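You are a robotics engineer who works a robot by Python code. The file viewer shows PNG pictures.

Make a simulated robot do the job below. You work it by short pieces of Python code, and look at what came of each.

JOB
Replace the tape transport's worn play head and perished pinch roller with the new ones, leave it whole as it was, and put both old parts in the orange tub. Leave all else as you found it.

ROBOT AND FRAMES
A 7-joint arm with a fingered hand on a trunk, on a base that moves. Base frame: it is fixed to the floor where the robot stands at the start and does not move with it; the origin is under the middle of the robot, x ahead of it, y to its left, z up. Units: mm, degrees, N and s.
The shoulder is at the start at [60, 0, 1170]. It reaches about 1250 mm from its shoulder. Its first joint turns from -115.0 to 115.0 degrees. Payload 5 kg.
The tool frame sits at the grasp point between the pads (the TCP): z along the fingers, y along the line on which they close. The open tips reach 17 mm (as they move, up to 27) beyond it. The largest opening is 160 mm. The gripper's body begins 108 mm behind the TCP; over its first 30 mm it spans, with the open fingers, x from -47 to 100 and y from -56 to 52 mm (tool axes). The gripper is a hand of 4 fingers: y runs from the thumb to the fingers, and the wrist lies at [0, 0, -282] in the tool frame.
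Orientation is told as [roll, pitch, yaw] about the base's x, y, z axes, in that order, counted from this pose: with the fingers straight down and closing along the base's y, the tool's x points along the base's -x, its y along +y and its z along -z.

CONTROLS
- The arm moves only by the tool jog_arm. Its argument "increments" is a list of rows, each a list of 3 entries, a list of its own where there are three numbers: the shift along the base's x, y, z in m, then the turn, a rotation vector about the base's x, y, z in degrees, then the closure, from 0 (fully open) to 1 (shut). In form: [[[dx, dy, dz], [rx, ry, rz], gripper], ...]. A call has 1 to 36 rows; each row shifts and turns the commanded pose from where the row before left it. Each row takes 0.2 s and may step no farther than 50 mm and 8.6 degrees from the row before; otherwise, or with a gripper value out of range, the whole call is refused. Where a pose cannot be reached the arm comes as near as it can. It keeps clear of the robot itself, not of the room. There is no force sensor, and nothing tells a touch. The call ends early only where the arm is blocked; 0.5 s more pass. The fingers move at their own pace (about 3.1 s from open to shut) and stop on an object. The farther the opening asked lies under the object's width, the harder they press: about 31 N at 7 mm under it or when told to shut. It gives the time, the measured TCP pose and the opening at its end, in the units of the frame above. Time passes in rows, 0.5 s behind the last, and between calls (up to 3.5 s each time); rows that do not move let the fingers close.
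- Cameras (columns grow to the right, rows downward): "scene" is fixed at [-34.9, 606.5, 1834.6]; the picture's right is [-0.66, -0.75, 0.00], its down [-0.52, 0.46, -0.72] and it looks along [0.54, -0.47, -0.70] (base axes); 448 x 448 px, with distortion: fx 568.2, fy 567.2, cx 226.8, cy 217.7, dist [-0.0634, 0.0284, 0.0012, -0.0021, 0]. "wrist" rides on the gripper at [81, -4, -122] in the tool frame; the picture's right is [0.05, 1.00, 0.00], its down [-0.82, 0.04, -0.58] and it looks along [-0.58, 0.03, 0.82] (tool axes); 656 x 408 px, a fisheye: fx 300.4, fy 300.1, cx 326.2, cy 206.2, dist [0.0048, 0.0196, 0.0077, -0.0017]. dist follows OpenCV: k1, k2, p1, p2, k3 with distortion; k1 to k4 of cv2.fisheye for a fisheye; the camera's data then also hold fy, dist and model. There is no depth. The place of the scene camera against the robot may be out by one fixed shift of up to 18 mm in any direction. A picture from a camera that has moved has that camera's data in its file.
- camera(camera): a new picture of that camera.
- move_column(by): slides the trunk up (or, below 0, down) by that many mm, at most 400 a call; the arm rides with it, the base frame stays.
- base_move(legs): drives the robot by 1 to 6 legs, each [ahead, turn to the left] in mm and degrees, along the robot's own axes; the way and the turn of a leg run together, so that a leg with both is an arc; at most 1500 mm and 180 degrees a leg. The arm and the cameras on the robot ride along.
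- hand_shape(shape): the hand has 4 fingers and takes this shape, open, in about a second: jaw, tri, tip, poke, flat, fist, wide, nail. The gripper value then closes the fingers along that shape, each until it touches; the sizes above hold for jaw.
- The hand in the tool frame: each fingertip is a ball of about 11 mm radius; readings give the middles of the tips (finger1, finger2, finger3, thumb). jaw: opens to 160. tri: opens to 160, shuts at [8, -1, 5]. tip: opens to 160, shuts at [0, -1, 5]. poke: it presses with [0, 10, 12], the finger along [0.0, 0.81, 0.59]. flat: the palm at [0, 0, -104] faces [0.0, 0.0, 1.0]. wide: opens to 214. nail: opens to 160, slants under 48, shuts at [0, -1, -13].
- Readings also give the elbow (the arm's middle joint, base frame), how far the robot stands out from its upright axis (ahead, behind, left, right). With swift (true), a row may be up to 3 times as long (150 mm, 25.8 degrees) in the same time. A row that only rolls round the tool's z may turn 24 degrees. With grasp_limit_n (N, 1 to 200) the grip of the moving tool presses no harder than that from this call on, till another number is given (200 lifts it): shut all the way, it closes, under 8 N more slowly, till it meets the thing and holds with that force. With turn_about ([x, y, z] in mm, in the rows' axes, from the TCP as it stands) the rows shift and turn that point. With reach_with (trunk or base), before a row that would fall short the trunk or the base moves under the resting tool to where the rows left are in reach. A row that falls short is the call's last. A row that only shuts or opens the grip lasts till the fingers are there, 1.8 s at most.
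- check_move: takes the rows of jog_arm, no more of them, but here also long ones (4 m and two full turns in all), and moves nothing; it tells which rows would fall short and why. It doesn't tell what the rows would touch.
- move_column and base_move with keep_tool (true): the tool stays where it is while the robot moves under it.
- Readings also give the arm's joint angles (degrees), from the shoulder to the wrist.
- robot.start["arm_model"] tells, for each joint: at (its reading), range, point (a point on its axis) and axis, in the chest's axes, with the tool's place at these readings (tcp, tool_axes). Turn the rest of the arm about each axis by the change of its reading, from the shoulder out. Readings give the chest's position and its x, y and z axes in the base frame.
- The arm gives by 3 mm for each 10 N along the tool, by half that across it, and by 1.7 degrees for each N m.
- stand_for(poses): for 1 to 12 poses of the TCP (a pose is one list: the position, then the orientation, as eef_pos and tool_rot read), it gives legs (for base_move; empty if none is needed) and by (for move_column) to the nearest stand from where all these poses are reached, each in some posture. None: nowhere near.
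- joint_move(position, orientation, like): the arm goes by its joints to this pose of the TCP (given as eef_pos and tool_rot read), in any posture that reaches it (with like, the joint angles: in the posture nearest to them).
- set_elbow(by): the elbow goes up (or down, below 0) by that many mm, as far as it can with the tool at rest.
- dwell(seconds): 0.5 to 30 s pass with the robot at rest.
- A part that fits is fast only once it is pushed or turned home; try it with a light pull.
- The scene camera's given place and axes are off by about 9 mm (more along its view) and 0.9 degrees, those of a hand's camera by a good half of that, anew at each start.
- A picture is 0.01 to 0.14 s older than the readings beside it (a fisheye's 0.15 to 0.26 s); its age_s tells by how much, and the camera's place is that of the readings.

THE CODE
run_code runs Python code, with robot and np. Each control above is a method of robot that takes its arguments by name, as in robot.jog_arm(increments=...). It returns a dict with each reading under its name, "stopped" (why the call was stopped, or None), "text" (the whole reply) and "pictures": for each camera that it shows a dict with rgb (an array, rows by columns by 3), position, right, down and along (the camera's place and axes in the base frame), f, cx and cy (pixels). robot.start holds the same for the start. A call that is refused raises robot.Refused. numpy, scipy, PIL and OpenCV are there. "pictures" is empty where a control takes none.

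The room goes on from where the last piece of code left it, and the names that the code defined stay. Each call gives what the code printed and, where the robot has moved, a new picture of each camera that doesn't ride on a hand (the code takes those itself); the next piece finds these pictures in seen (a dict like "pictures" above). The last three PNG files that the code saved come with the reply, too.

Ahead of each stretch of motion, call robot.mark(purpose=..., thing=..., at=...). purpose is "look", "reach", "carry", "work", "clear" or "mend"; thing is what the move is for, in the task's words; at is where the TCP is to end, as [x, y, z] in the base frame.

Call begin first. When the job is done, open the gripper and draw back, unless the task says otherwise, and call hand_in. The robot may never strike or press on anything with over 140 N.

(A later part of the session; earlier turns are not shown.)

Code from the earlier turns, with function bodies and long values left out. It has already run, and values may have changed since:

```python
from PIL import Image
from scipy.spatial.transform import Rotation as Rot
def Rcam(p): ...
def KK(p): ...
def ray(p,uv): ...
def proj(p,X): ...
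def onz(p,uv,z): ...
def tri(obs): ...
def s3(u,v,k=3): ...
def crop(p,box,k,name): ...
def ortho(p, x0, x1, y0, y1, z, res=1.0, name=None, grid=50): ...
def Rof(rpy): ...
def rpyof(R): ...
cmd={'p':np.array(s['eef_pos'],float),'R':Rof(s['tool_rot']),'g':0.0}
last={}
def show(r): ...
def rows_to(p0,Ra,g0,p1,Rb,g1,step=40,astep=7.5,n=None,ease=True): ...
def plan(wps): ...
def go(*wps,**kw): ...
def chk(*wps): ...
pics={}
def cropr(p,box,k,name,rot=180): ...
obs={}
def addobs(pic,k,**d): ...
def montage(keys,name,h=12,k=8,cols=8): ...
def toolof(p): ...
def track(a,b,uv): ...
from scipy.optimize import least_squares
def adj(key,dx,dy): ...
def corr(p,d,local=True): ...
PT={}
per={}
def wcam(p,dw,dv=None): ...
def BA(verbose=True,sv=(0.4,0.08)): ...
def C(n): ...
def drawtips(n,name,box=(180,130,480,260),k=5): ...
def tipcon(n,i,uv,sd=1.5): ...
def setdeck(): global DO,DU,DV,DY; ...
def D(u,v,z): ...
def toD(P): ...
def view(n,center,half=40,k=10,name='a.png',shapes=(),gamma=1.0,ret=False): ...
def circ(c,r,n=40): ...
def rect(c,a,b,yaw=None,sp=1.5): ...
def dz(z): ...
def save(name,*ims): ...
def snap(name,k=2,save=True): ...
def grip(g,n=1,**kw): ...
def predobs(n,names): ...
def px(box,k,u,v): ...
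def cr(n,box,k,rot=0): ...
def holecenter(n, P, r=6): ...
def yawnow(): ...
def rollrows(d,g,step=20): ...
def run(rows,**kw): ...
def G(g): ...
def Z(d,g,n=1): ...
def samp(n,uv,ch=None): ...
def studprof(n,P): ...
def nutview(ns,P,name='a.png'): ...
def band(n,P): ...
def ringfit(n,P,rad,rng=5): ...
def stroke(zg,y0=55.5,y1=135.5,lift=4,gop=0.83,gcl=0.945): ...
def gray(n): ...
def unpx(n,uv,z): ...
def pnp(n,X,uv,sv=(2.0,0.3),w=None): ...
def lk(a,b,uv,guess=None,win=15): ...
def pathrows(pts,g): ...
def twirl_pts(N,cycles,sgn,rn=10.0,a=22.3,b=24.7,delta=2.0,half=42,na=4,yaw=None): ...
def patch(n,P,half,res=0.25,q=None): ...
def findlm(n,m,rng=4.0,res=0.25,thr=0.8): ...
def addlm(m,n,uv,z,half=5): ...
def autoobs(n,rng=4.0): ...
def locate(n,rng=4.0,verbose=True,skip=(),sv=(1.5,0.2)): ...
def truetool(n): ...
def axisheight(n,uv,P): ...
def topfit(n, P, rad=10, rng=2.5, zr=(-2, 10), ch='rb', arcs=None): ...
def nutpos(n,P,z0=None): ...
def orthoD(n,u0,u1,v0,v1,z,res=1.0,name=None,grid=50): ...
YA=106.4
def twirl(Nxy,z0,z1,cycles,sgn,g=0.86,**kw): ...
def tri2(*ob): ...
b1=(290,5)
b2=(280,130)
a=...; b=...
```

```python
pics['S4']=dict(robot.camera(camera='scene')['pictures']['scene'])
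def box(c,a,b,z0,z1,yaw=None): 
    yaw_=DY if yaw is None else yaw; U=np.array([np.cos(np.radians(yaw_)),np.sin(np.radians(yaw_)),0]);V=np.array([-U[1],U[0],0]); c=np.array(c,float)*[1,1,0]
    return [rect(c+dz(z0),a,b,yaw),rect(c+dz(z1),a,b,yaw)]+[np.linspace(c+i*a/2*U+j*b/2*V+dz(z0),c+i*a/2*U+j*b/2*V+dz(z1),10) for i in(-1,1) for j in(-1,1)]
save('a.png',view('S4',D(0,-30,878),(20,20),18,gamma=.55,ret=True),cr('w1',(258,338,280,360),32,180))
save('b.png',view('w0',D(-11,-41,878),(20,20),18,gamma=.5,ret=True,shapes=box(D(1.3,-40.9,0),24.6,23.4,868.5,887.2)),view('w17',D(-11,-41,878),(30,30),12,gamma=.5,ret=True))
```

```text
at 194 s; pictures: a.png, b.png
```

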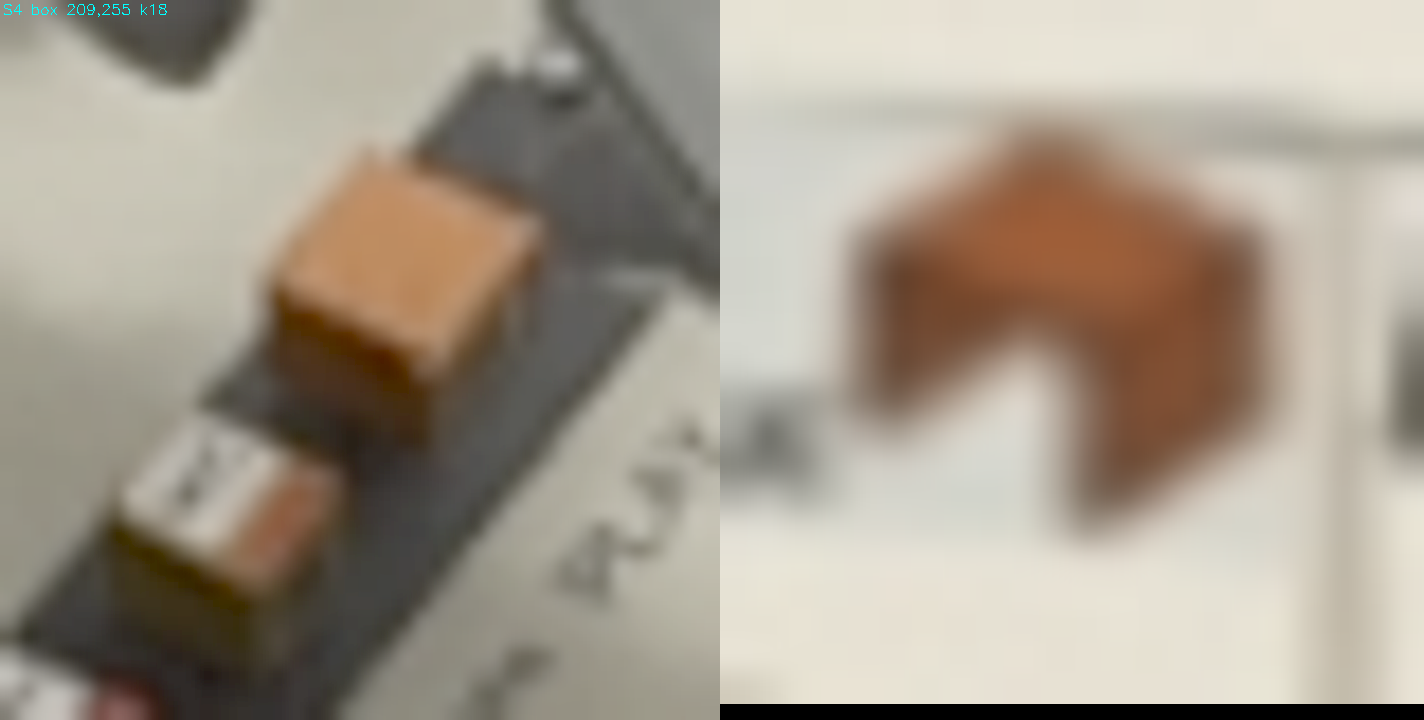

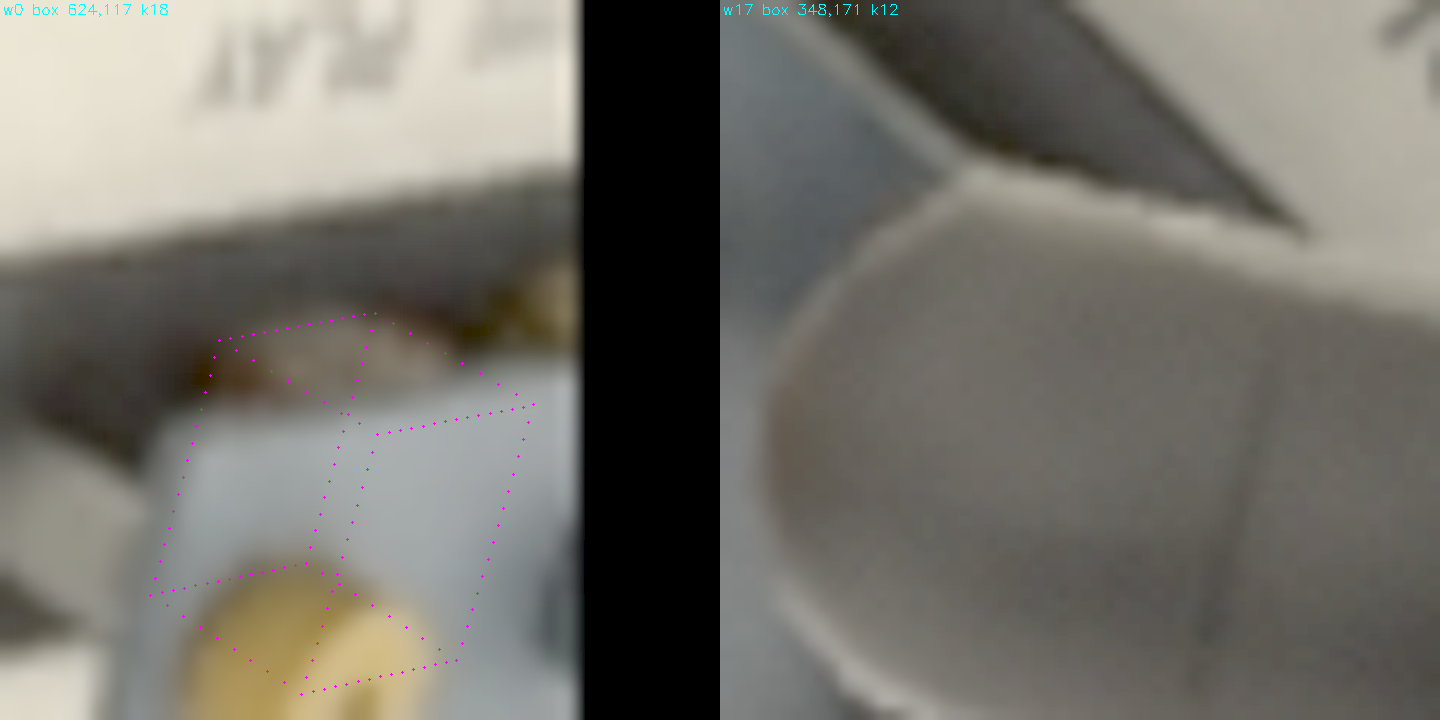

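```python
def goD(u,v,z,**kw): return dict(p=D(u,v,z),**kw)
def tipsD(n):
    t,R=truetool(n); return [np.round(toD(t+R@np.array(x)),1).tolist() for x in (pics[n]['tips'][1],pics[n]['tips'][3])]
r=go(goD(-1.3,-41.3,884,rot=[4,0,YA],g=0.78,n=3,ease=False),goD(-1.3,-41.3,873.2,n=4,ease=False),dict(n=1))
snap('h3',save=False); locate('h3'); print(tipsD('h3'))
SH=D(1.3,-40.9,887.2)
view('h3',SH,(90,60),7,'a.png',shapes=[rect(SH,24.6,23.4)],gamma=.8)
```

```text
t 195.6 pos [560.0, 81.6, 871.6] rot [3.9, 0.2, 106.5] gap 34.2 stop None | cmd [560.4  82.1 873.2] [  4.    0.  106.4] 0.78
   tips [[30.6, 123.7, -14.6], [-0.2, 27.7, -12.1], [-30.5, 121.3, -12.0], [0.3, -29.9, -13.7]] q [28.8, 44.3, 46.9, 124.3, -53.8, 40.2, -139.4]
h3 tool [559.75  81.23 871.62] [  3.95   0.27 106.57] err [-0.67 -0.86 -1.58]
h3 11 marks rms 0.18 true tcp [560.17  81.63 871.87] [  3.97   0.28 106.6 ] true-cmd [-0.25 -0.46 -1.33]
[[-28.5, -41.5, 885.9], [29.1, -41.8, 883.5]]
at 196 s; pictures: scene, a.png
```

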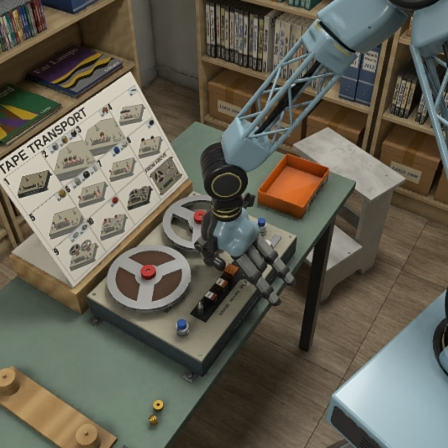

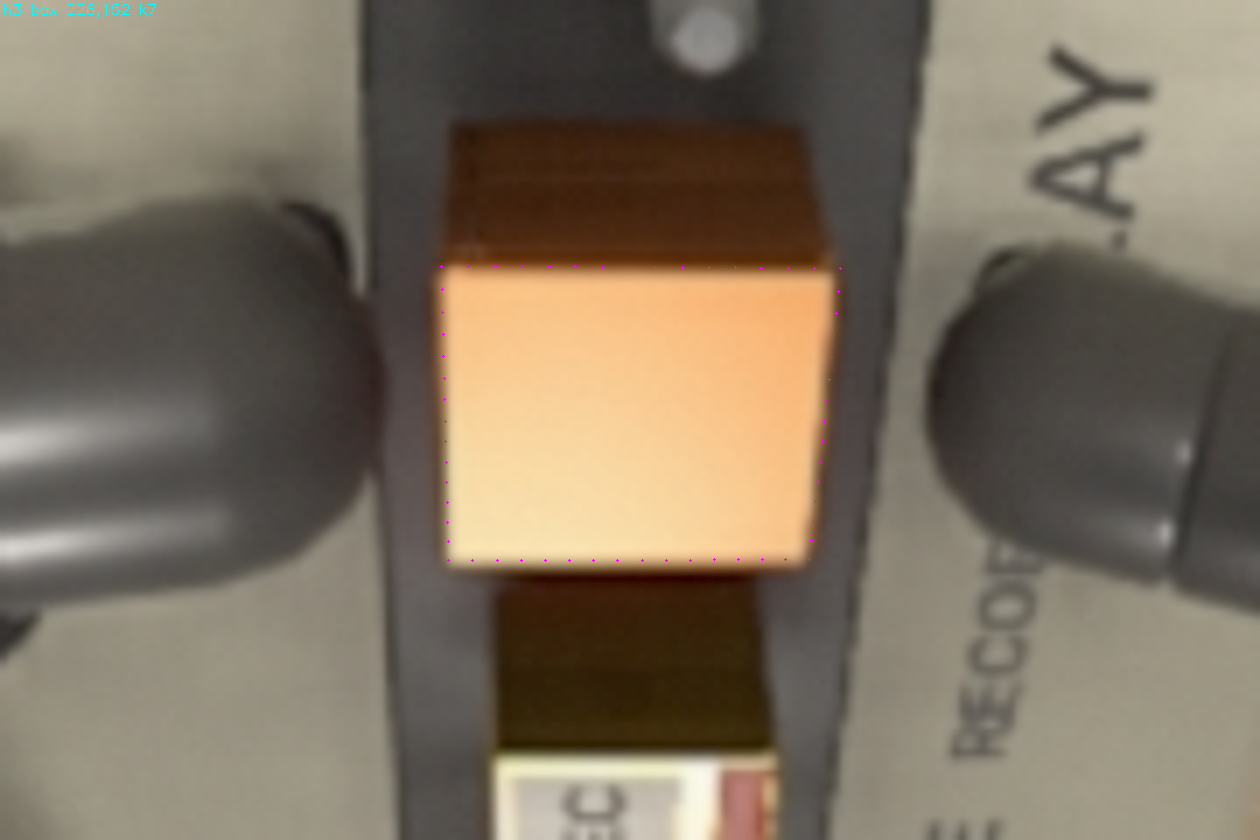

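```python
r=run(pathrows([D(0.0,-40.8,872.9)],0.80)+G(0.93),grasp_limit_n=12)
snap('h4',save=False); locate('h4'); print(tipsD('h4'))
P_sh=D(-30,226,810)
robot.mark(purpose='carry',thing='copper shield to the table',at=list(P_sh))
r=run(Z(8,0.93,3)+G(0.93))
snap('h5',save=False); locate('h5'); print(tipsD('h5'))
save('a.png',view('h4',SH,(55,55),7,shapes=[rect(SH,24.6,23.4)],gamma=.8,ret=True),view('h5',SH+dz(8),(55,55),7,shapes=[rect(SH+dz(8),24.6,23.4)],gamma=.8,ret=True))
```

```text
t 197.3 pos [560.8, 82.6, 871.0] rot [3.9, 0.2, 106.5] gap 19.8 stop None | cmd [561.5  82.9 872.9] [  4.    0.  106.4] 0.93
   tips [[30.3, 107.9, -3.0], [0.0, 20.1, -11.4], [-29.7, 108.6, -2.0], [0.6, -23.2, -14.9]] q [28.7, 44.4, 46.9, 124.2, -53.8, 40.2, -139.3]
h4 tool [561.67  81.66 870.12] [  3.93   0.34 106.62] err [ 0.15 -1.27 -2.78]
h4 11 marks rms 0.17 true tcp [561.06  82.48 871.34] [  3.91   0.24 106.57] true-cmd [-0.47 -0.46 -1.56]
[[-19.9, -41.1, 884.1], [23.6, -41.5, 884.6]]
t 198.3 pos [561.8, 84.2, 878.7] rot [3.9, 0.2, 106.5] gap 19.2 stop None | cmd [561.5  82.9 880.9] [  4.    0.  106.4] 0.93
   tips [[30.6, 96.3, 3.4], [0.4, 18.4, -11.8], [-30.0, 102.2, 1.5], [-0.3, -22.9, -13.9]] q [29.2, 43.8, 47.7, 124.2, -52.9, 40.8, -139.9]
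h5 tool [561.95  84.21 878.67] [  3.94   0.16 106.46] err [ 0.42  1.27 -2.23]
h5 11 marks rms 0.16 true tcp [561.62  82.54 877.94] [  3.89   0.24 106.52] true-cmd [ 0.09 -0.4  -2.96]
[[-17.6, -41.6, 891.0], [23.8, -40.8, 890.3]]
at 198 s; pictures: scene, a.png
```

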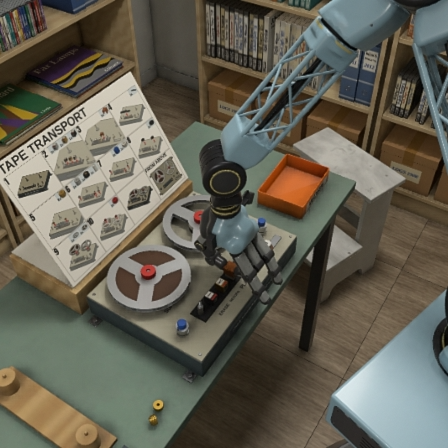

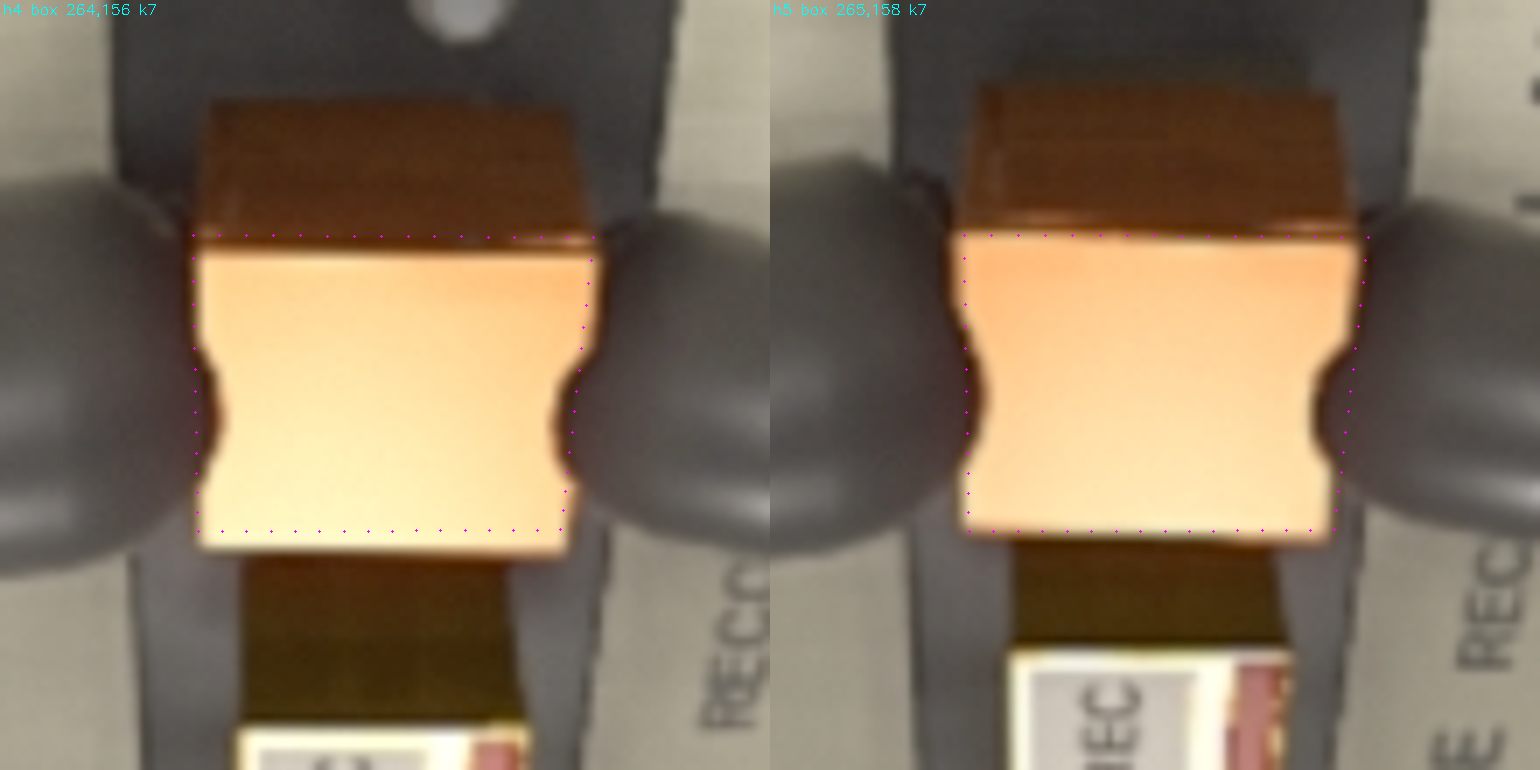

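```python
def onv(n,uv,v):
    q=C(n); d=ray(q,uv); s_=(v-toD(q['position'])[1])/(d@DV); return np.round(toD(q['position']+s_*d),1)
print(onv('h3',px((228,152),7,452,120),-52.6),onv('h3',px((228,152),7,803,124),-52.6))
P_sh=D(-32,231,812)
r=go(goD(0,-40.8,900,n=4,ease=False),goD(-4,-35,925,n=2,ease=False),goD(-30,190,928,n=6,ease=False),goD(-32,225,900,n=2,ease=False),goD(-32,231,850,n=2,ease=False),goD(-32,231,816,n=4,ease=False),dict(n=2))
snap('h6')
```

```text
[ 12.5 -52.6 868.1] [-11.8 -52.6 868.2]
t 202.8 pos [452.7, 335.5, 814.2] rot [4.1, 0.0, 106.5] gap 3.4 stop None | cmd [454.5 334.8 816. ] [  4.    0.  106.4] 0.93
   tips [[29.8, 116.6, -7.8], [0.0, 10.5, -11.9], [-30.5, 120.3, -12.6], [0.3, -14.5, -13.5]] q [-5.3, 49.9, 41.4, 122.1, -57.4, 35.1, -107.3]
h6 tool [453.43 336.37 814.95] [4.2100e+00 1.0000e-02 1.0644e+02] err [-1.05  1.56 -1.05]
at 203 s; pictures: scene, h6.png
```

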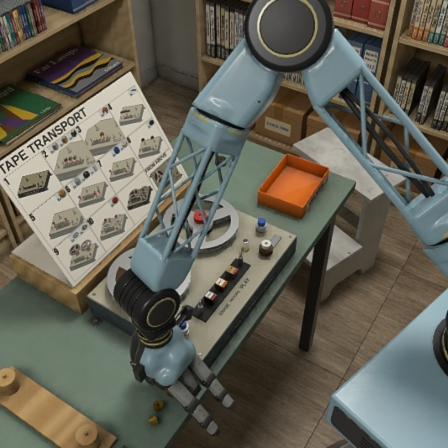

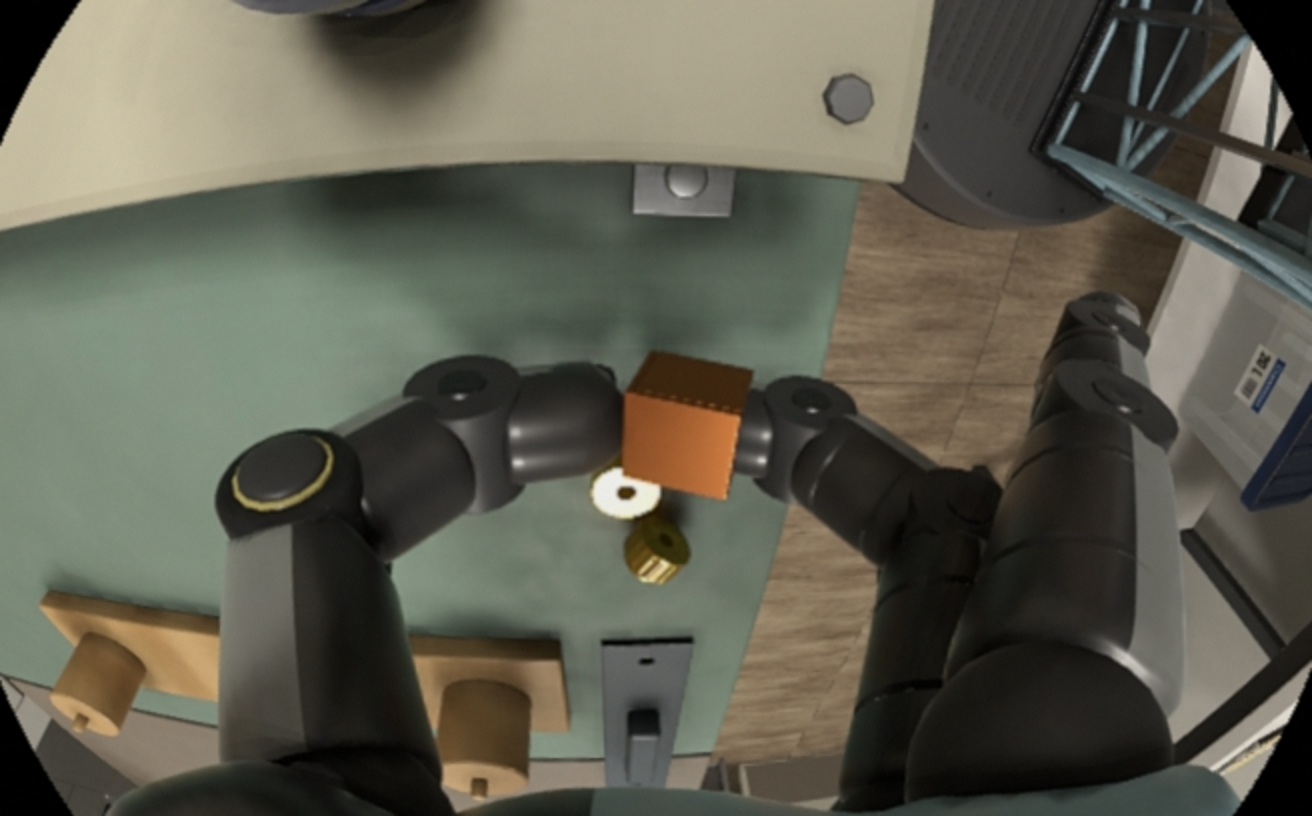

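```python
Image.fromarray(cr('h6',(280,160,400,260),11)).save('a.png')
def fitbox(n,pts,uvs,x0):
    q=C(n)
    def f(x): return (proj(q,Rot.from_rotvec(x[3:],degrees=True).apply(pts)+x[:3]).reshape(-1,2)-uvs).ravel()
    so=least_squares(f,x0); return so.x,np.abs(so.fun).max()
# shield frame: origin top centre, x=u (back +), y=v, z up
pts=np.array([[12.3,-11.7,0],[-12.3,-11.7,0],[-12.3,11.7,0],[12.3,11.7,0],[12.3,-11.7,-19],[-12.3,-11.7,-19]])
uvs=np.array([s3(*u,2) for u in [(626,394),(741,416),(726,498),(622,470),(652,351),(753,369)]])
t,R=toolof(pics['h6'])
x,e=fitbox('h6',pts,uvs,np.r_[t+dz(25),0,0,DY]); Rs=Rot.from_rotvec(x[3:],degrees=True).as_matrix(); print(toD(x[:3]),e,Rot.from_matrix(Rs).as_euler('xyz',degrees=True))
for i in (1,3): print('tip in shield frame',np.round(Rs.T@(t+R@np.array(pics['h6']['tips'][i])-x[:3]),1), np.round(toD(t+R@np.array(pics['h6']['tips'][i])),1))
print([np.round(toD(Rs@p+x[:3]),1).tolist() for p in pts])
```

```text
[-39.19055458 235.29511848 836.534808  ] 1.4308334724348697 [-2.27054323 20.29637778 15.30318546]
tip in shield frame [ 0.4 -2.2 -9.5] [-42.2 232.8 827.6]
tip in shield frame [23.9 -2.3 -1. ] [-17.1 232.5 827.3]
[[-27.7, 223.4, 832.7], [-50.8, 223.8, 841.2], [-50.7, 247.2, 840.4], [-27.6, 246.8, 831.8], [-34.3, 222.8, 814.9], [-57.4, 223.2, 823.4]]
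at 203 s; pictures: a.png
```

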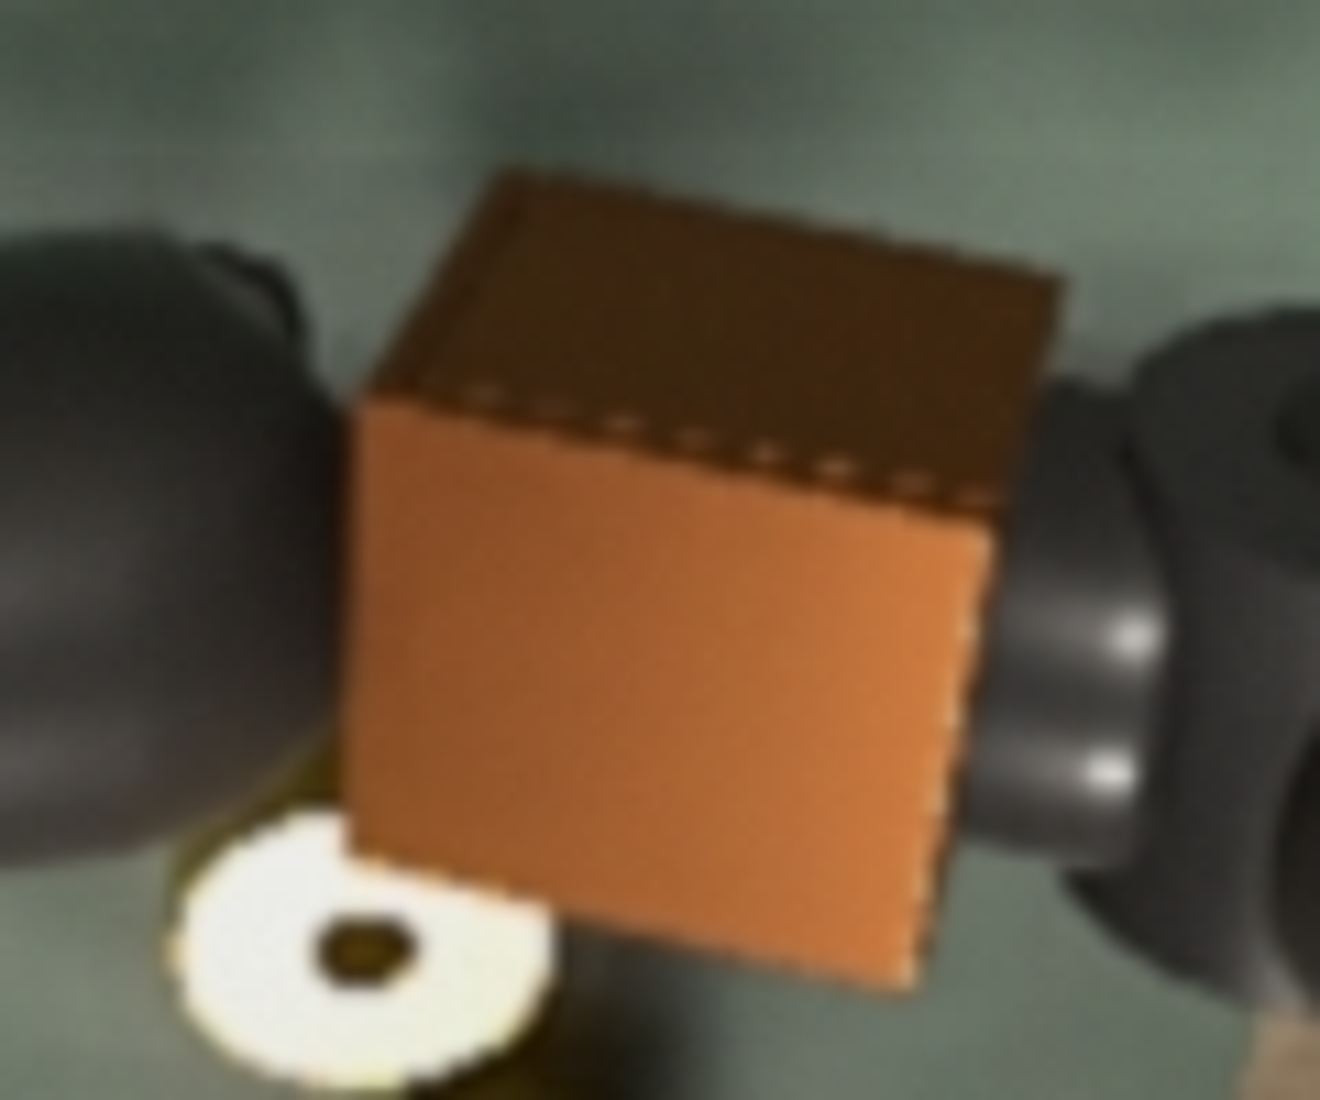

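```python
r=go(goD(-28,231,805,n=3,ease=False),goD(-28,231,800.6,n=3,ease=False))
snap('h7',save=False)
robot.mark(purpose='clear',thing='copper shield on the table',at=list(D(-28,231,830)))
r=run(G(0.86)+G(0.76))
snap('h8',save=False)
save('a.png',cr('h7',(260,160,420,260),5),cr('h8',(260,160,420,260),5))
```

```text
t 204.4 pos [457.9, 336.9, 799.6] rot [4.1, -0.1, 106.4] gap 3.8 stop None | cmd [458.3 335.9 800.6] [  4.    0.  106.4] 0.93
   tips [[29.8, 116.6, -7.8], [0.0, 10.5, -11.9], [-30.5, 120.3, -12.6], [-0.5, -15.0, -15.2]] q [-6.2, 51.4, 39.9, 121.2, -58.7, 34.2, -106.7]
h7 tool [457.9  336.83 798.55] [ 4.0800e+00 -9.0000e-02  1.0647e+02] err [-0.42  0.89 -2.05]
t 207.4 pos [459.4, 337.7, 800.9] rot [3.5, -0.1, 106.5] gap 38.1 stop None | cmd [458.3 335.9 800.6] [  4.    0.  106.4] 0.76
   tips [[30.2, 124.8, -15.6], [-0.1, 29.0, -12.5], [-30.2, 124.5, -14.9], [-0.3, -32.6, -12.8]] q [-6.4, 50.9, 39.8, 121.5, -59.2, 33.8, -106.2]
h8 tool [459.31 336.81 800.77] [  3.43  -0.13 106.46] err [0.99 0.87 0.17]
at 207 s; pictures: scene, a.png
```

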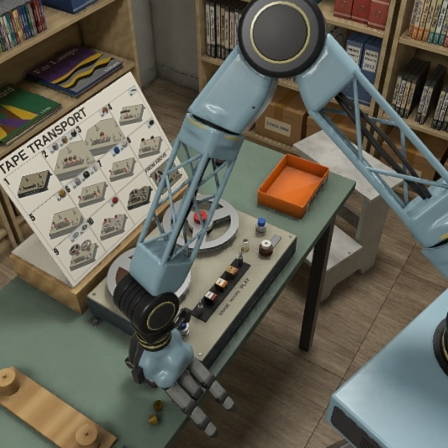

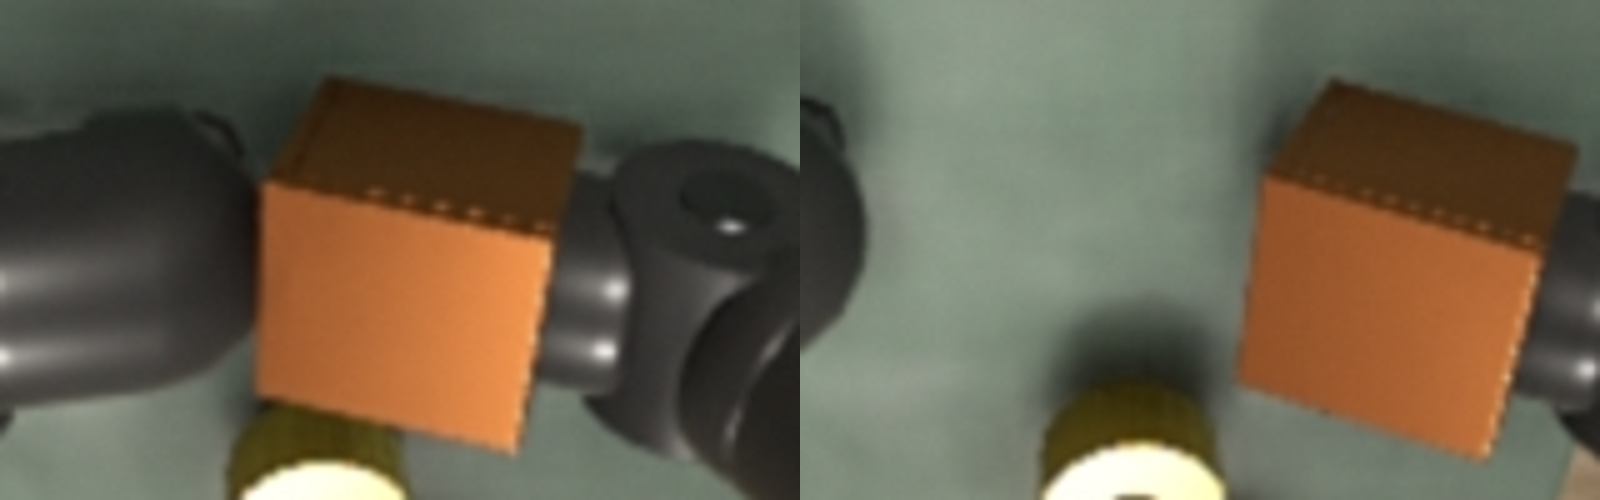

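```python
Image.fromarray(pics['h8']['rgb']).resize((1312,816),Image.BICUBIC).save('a.png')
for n in ['h6','h7','h8']:
    u=findlm(n,'scFL',5,thr=0.5); print(n,u,None if u is None else toD(unpx(n,u,PT['scFL'][2]))-toD(PT['scFL']))
print('corner',toD(unpx('h6',s3(905,182,2),861)), toD(unpx('l1',s3(927,361,2),861)), toD(unpx('l2',s3(789,541,2),861)))
print('screw',toD(unpx('h6',s3(848,98,2),862.2)),toD(PT['scFL']))
for n,uvs in [('h6',[(634,213),(731,215),(686,180)]),('n1',[(651,56),(769,63),(714,17)])]: print(n,[np.round(toD(unpx(n,s3(*u,2),803.5)),1).tolist() for u in uvs])
print(tri2(('h6',s3(634,213,2)),('n1',s3(651,58,2))),tri2(('h6',s3(686,180,2)),('n1',s3(714,17,2))))
save('b.png',view('S0',D(-55,175,825),(25,28),14,gamma=.6,ret=True),cr('n1',(315,0,395,50),9))
```

```text
h6 None None
h7 [471.62398578  83.75052232] [-2.30951751  4.1056314   0.        ]
h8 [471.33607017  80.80981743] [-2.58199177  3.26698403  0.        ]
corner [-64.32963533 168.50531185 861.        ] [-62.6092107  168.12166432 861.        ] [-60.88862348 169.23068558 861.        ]
screw [-53.07133854 157.79564476 862.2       ] [-52.31318051 157.61908226 862.59506321]
h6 [[-29.6, 192.7, 803.5], [-52.5, 192.3, 803.5], [-41.2, 184.3, 803.5]]
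n1 [[-29.8, 189.8, 803.5], [-52.8, 189.3, 803.5], [-41.4, 181.2, 803.5]]
(array([-29.4, 190. , 812.4]), np.float64(1.0)) (array([-39.9, 181.7, 814.5]), np.float64(1.1))
at 207 s; pictures: a.png, b.png
```

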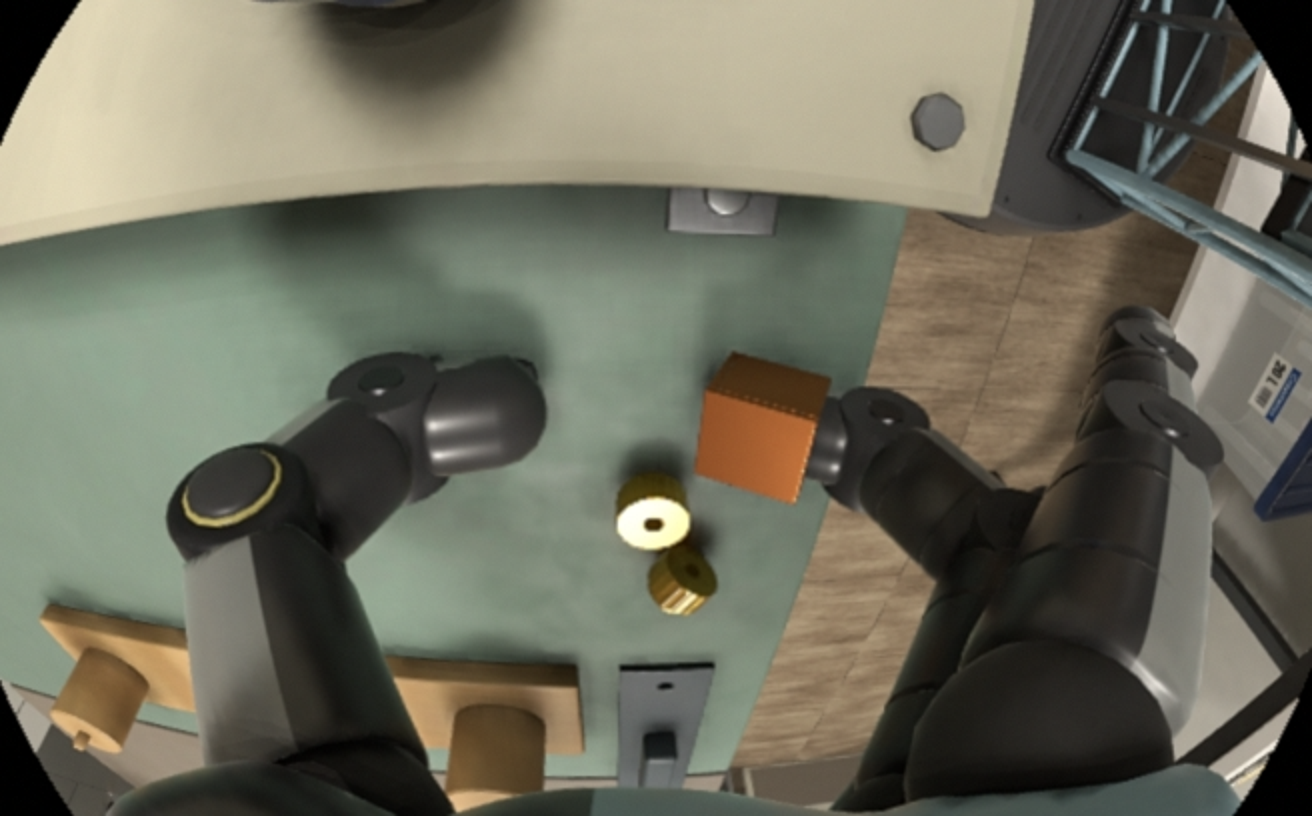

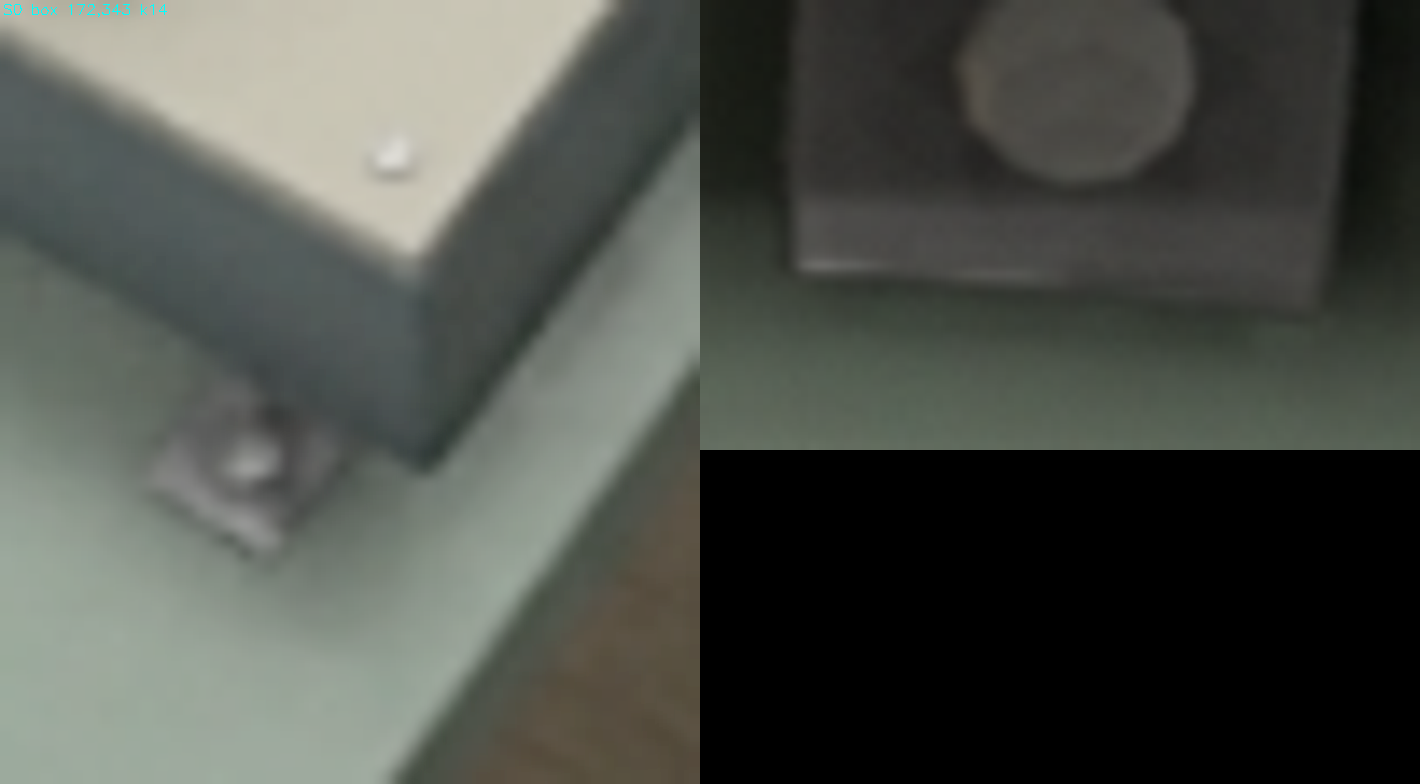

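```python
def ontoolx(n,uv,x):
    q=C(n); t,R=truetool(n); o=R.T@(q['position']-t); d=R.T@ray(q,uv); return np.round(o+d*(x-o[0])/d[0],1)
for nm,uv,x in [('spare tip',(1135,335),30),('spare inner edge',(1080,430),30),('spare inner2',(1030,520),30),('spare inner3',(975,640),30),('spare knuckle',(1170,420),42),('DIP disc',(885,412),12),('DIP low',(880,390),12),('mid link inner',(900,545),0),('thumb disc',(380,381),13),('thumb ring',(232,487),15)]: print(nm,ontoolx('h8',s3(*uv,2),x))
for a,b in [((634,213),(147,478)),((731,215),(265,557)),((686,180),(255,452))]: print(tri2(('h6',s3(*a,2)),('S0',px((172,343),14,*b))))
print('deck corner bottom/top',toD(unpx('S0',px((172,343),14,425,472),801)),toD(unpx('S0',px((172,343),14,418,268),861)))
th=np.radians(225); ey=np.array([np.cos(th),np.sin(th)]); ex=np.array([np.cos(th+np.pi/2),np.sin(th+np.pi/2)])
K=np.array([-63.5,169.5]); yf=29
def strip_tcp(beyond,lat,z): 
    p=K-ey*(yf+12.5+beyond)-ex*(10.3+lat); return D(p[0],p[1],z)
print(toD(strip_tcp(4,8,810)),toD(strip_tcp(-22,-4,803)))
chk(dict(p=D(-26,226,812),rot=[0,0,DY+120]),dict(p=strip_tcp(4,8,808),rot=[0,0,DY+135]),dict(p=strip_tcp(-22,-4,803)))
```

```text
spare tip [ 30.  130.8  -9.7]
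spare inner edge [ 30.   76.2 -54.8]
spare inner2 [ 30.   51.9 -76.3]
spare inner3 [ 30.   35.  -94.1]
spare knuckle [ 42.   80.2 -68.2]
DIP disc [ 12.   51.5 -25.4]
DIP low [ 12.   53.2 -16.6]
mid link inner [  0.   49.6 -52.6]
thumb disc [ 13.  -57.  -22.2]
thumb ring [ 15.  -72.1 -60.4]
(array([-29.9, 192. , 805. ]), np.float64(0.8))
(array([-51.9, 192.4, 804.3]), np.float64(1.0))
(array([-41.3, 182.4, 808.6]), np.float64(2.1))
deck corner bottom/top [-61.93763212 167.92008487 801.        ] [-64.38914654 169.51174556 861.        ]
[-44.26669555 214.61341264 810.        ] [-54.16619049 187.74335495 803.        ]
11 every row is in reach
fingertips at the last pose, as now bent (base frame): [[411.0, 164.0, 816.0], [431.0, 262.0, 813.0], [358.0, 193.0, 816.0], [461.0, 317.0, 814.0]]
at 207 s; pictures: scene
```

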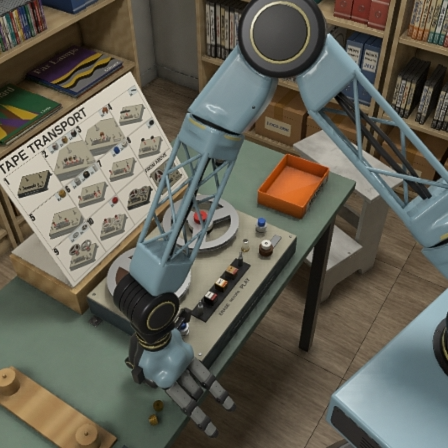

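```python
yh=30.9
def strip_tcp(beyond,lat,z): 
    p=K-ey*(yh+12.5+beyond)-ex*(10.3+lat); return D(p[0],p[1],z)
RS=[-12,0,DY+135]
robot.mark(purpose='mend',thing='copper shield: strip it off the fingertip at the deck corner',at=list(strip_tcp(-22,-3,809)))
r=go(goD(-28,231,813,n=3,ease=False),dict(p=strip_tcp(6,9,816),rot=RS,n=9),dict(n=2))
snap('p1')
pics['S5']=dict(robot.camera(camera='scene')['pictures']['scene'])
view('S5',D(-60,185,820),(40,40),10,'a.png',gamma=.7)
```

```text
t 210.7 pos [447.8, 320.1, 812.9] rot [-11.9, -0.1, 151.1] gap 38.6 stop None | cmd [448.3 319.5 816. ] [-12.    0.  151.3] 0.76
   tips [[30.2, 124.8, -15.6], [-0.2, 29.7, -12.0], [-30.2, 124.5, -14.9], [0.2, -32.2, -12.8]] q [-5.0, 44.6, 35.7, 133.9, -100.8, 18.4, -111.5]
p1 tool [447.94 321.01 812.9 ] [-1.198e+01 -6.000e-02  1.512e+02] err [-0.36  1.47 -3.1 ]
at 211 s; pictures: scene, p1.png, a.png
```

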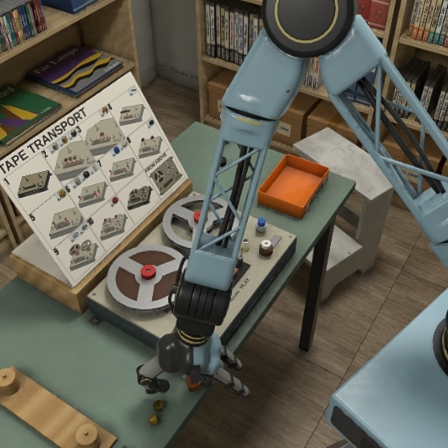

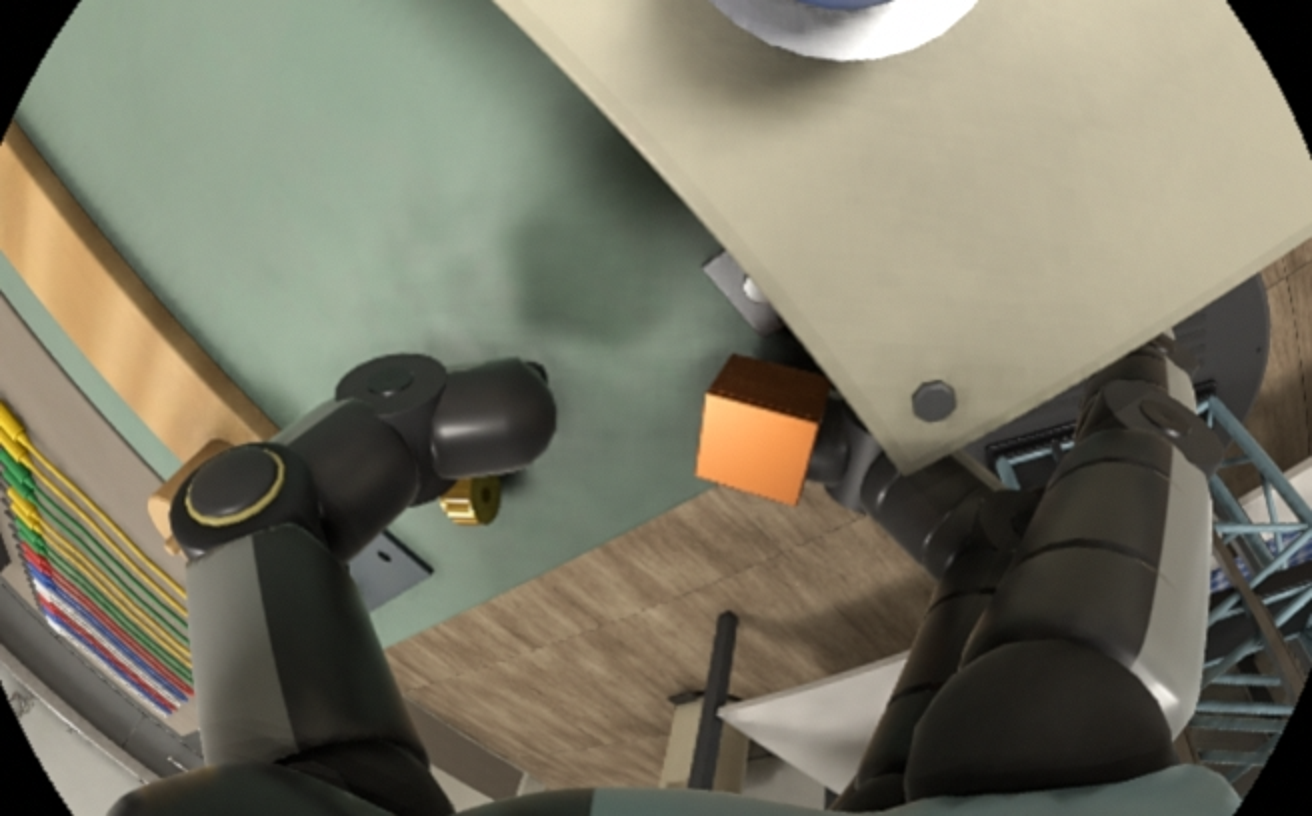

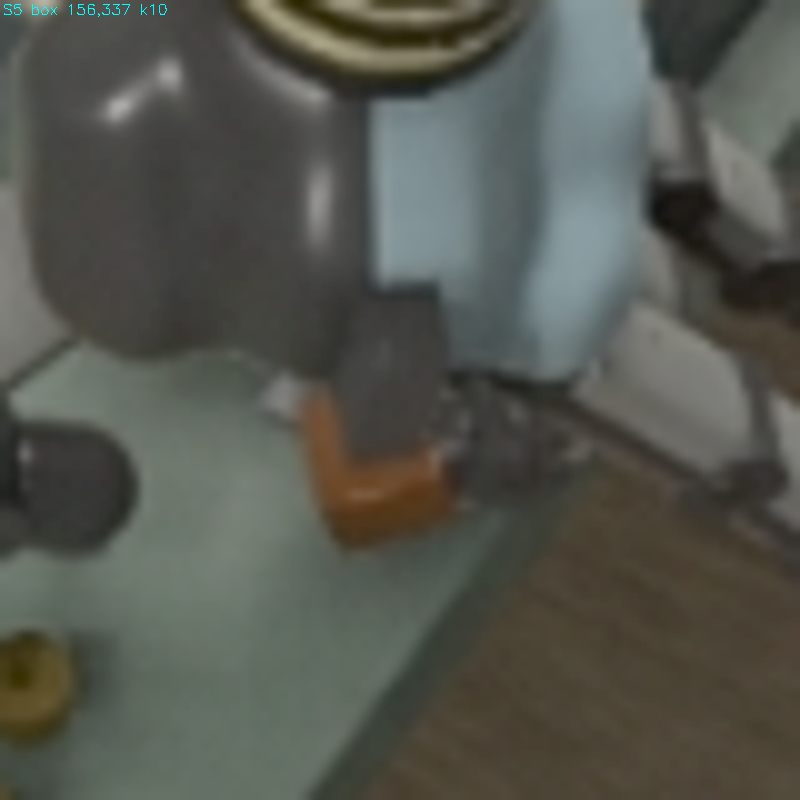

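```python
obs[('p1','scFL')]=np.array(s3(934,401,2))
d,e=pnp('p1',np.array([PT['scFL'],D(-29.9,192,804.5),D(-63.5,169.3,861.3)]),np.array([obs[('p1','scFL')],s3(704,268,2),s3(905,473,2)]),(1.5,0.2)); per['p1']=d; print(d,e)
t,R=truetool('p1'); print(toD(t),toD(t)-toD(cmd['p']))
Kp=toD(unpx('p1',s3(905,473,2),861.3)); print('corner',Kp)
def shieldfit(n,uvs2,ball=True):
    t,R=truetool(n); q=C(n); uvs=np.array([s3(*u,2) for u in uvs2]); tip=t+R@np.array(pics[n]['tips'][1])
    def f(x):
        Rs=Rot.from_rotvec(x[3:],degrees=True); e=(proj(q,Rs.apply(pts[:len(uvs)])+x[:3]).reshape(-1,2)-uvs).ravel()
        return np.r_[e,2*Rs.inv().apply(tip-x[:3])[1]] if ball else e
    so=least_squares(f,np.r_[tip+dz(12),0,0,rpyof(R)[2]-90]); Rs=Rot.from_rotvec(so.x[3:],degrees=True)
    print('centre',np.round(toD(so.x[:3]),1),'rpy',np.round(Rs.as_euler('xyz',degrees=True)-[0,0,DY],1),'err',np.abs(so.fun).max().round(2),'tip in shield',np.round(Rs.inv().apply(tip-so.x[:3]),1))
    return so.x[:3],Rs
c,Rs=shieldfit('p1',[(707,393),(820,422),(798,504),(697,476),(735,354),(830,378)])
for p in pts:
    w=toD(Rs.apply(p)+c); print(np.round(w,1),'beyond %.1f lat %.1f'%(-(w[:2]-Kp[:2])@ey,-(w[:2]-Kp[:2])@ex))
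print(tipsD('p1'))
```

```text
[ 0.24408182  1.55540302  0.29811491 -0.08926643  0.18168825 -0.05548226] [[ 0.15982207 -0.8155205 ]
 [ 0.23678765  0.01549956]
 [-2.57116996  2.89840721]]
[-42.13053378 220.87271165 813.08230644] [ 0.08555211  2.79447579 -2.91769356]
corner [-62.91289396 168.03431837 861.3       ]
centre [-63.2 200.8 831.4] rpy [-0.  11.2 45.3] err 1.59 tip in shield [  0.1  -0.4 -12.9]
[-46.4 201.1 829. ] beyond 35.1 lat 11.7
[-63.4 184.  833.8] beyond 10.9 lat 11.6
[-80.  200.4 833.8] beyond 10.8 lat 35.0
[-63.  217.6 829. ] beyond 35.0 lat 35.1
[-49.  198.5 810.4] beyond 31.4 lat 11.7
[-66.  181.3 815.2] beyond 7.3 lat 11.6
[[-64.6, 198.8, 818.7], [-21.5, 241.1, 832.2]]
at 211 s; pictures: none, as the robot has not moved
```

```python
EX=ex[0]*DU+ex[1]*DV; EY=ey[0]*DU+ey[1]*DV
p0=cmd['p'].copy()
r=go(dict(p=p0+EX*12+EY*2-dz(0.5),n=3,ease=False),dict(p=p0+EX*17.5+EY*3-dz(1),n=3,ease=False))
snap('p2',save=False)
r=go(dict(p=p0+EX*17.5+EY*15-dz(3),n=7,ease=False),dict(n=1))
snap('p3',save=False); print(last['text'])
save('a.png',cr('p2',(290,120,490,280),4),cr('p3',(290,120,490,280),4))
pics['S6']=dict(robot.camera(camera='scene')['pictures']['scene'])
save('b.png',view('S5',D(-60,185,820),(25,25),12,gamma=.7,ret=True),view('S6',D(-60,185,820),(25,25),12,gamma=.7,ret=True))
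```

```text
t 212.2 pos [457.3, 314.8, 813.0] rot [-12.0, -0.1, 150.1] gap 37.7 stop None | cmd [462.2 308.5 815. ] [-12.    0.  151.3] 0.76
   tips [[30.2, 124.8, -15.6], [-0.5, 28.8, -12.7], [-30.2, 124.5, -14.9], [0.2, -32.2, -12.8]] q [-4.3, 44.4, 34.8, 133.5, -100.2, 17.4, -112.4]
p2 tool [458.31 312.17 813.87] [-1.2170e+01 -1.3000e-01  1.5021e+02] err [-3.9   3.66 -1.13]
t 214.2 pos [452.3, 303.6, 810.7] rot [-11.7, -0.1, 150.4] gap 36.5 stop None | cmd [456.5 298.  813. ] [-12.    0.  151.3] 0.76
   tips [[30.2, 124.8, -15.6], [0.3, 28.2, -12.4], [-30.2, 124.5, -14.9], [0.4, -30.8, -14.4]] q [-3.5, 44.5, 35.1, 134.5, -102.5, 17.9, -110.8]
p3 tool [453.75 304.22 810.14] [-11.79   0.   150.42] err [-2.71  6.24 -2.86]
t: 214.2
eef_pos: [452.3, 303.6, 810.7]
tool_rot: [-11.7, -0.1, 150.4]
finger_gap: 36.5
shape: nail
fingertips: [[30.2, 124.8, -15.6], [0.3, 28.2, -12.4], [-30.2, 124.5, -14.9], [0.4, -30.8, -14.4]]
joint angles: [-3.5, 44.5, 35.1, 134.5, -102.5, 17.9, -110.8]
elbow: [435.6, 47.3, 1501.2]
joints allow a turn about the tool's z of: [300.0, -120.0]
trunk travel left (down, up): [-525.0, 465.0]
robot x, y, heading: [3.5, 2.4, 0.1]
stands out: [538.0, 310.0, 383.0, 350.0]
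chest position: [0.2, 0.6, 1169.6]
chest axes: [[1.0, 0.0002, 0.0004], [-0.0002, 1.0, -0.0009], [-0.0004, 0.0009, 1.0]]
at 214 s; pictures: scene, a.png, b.png
```

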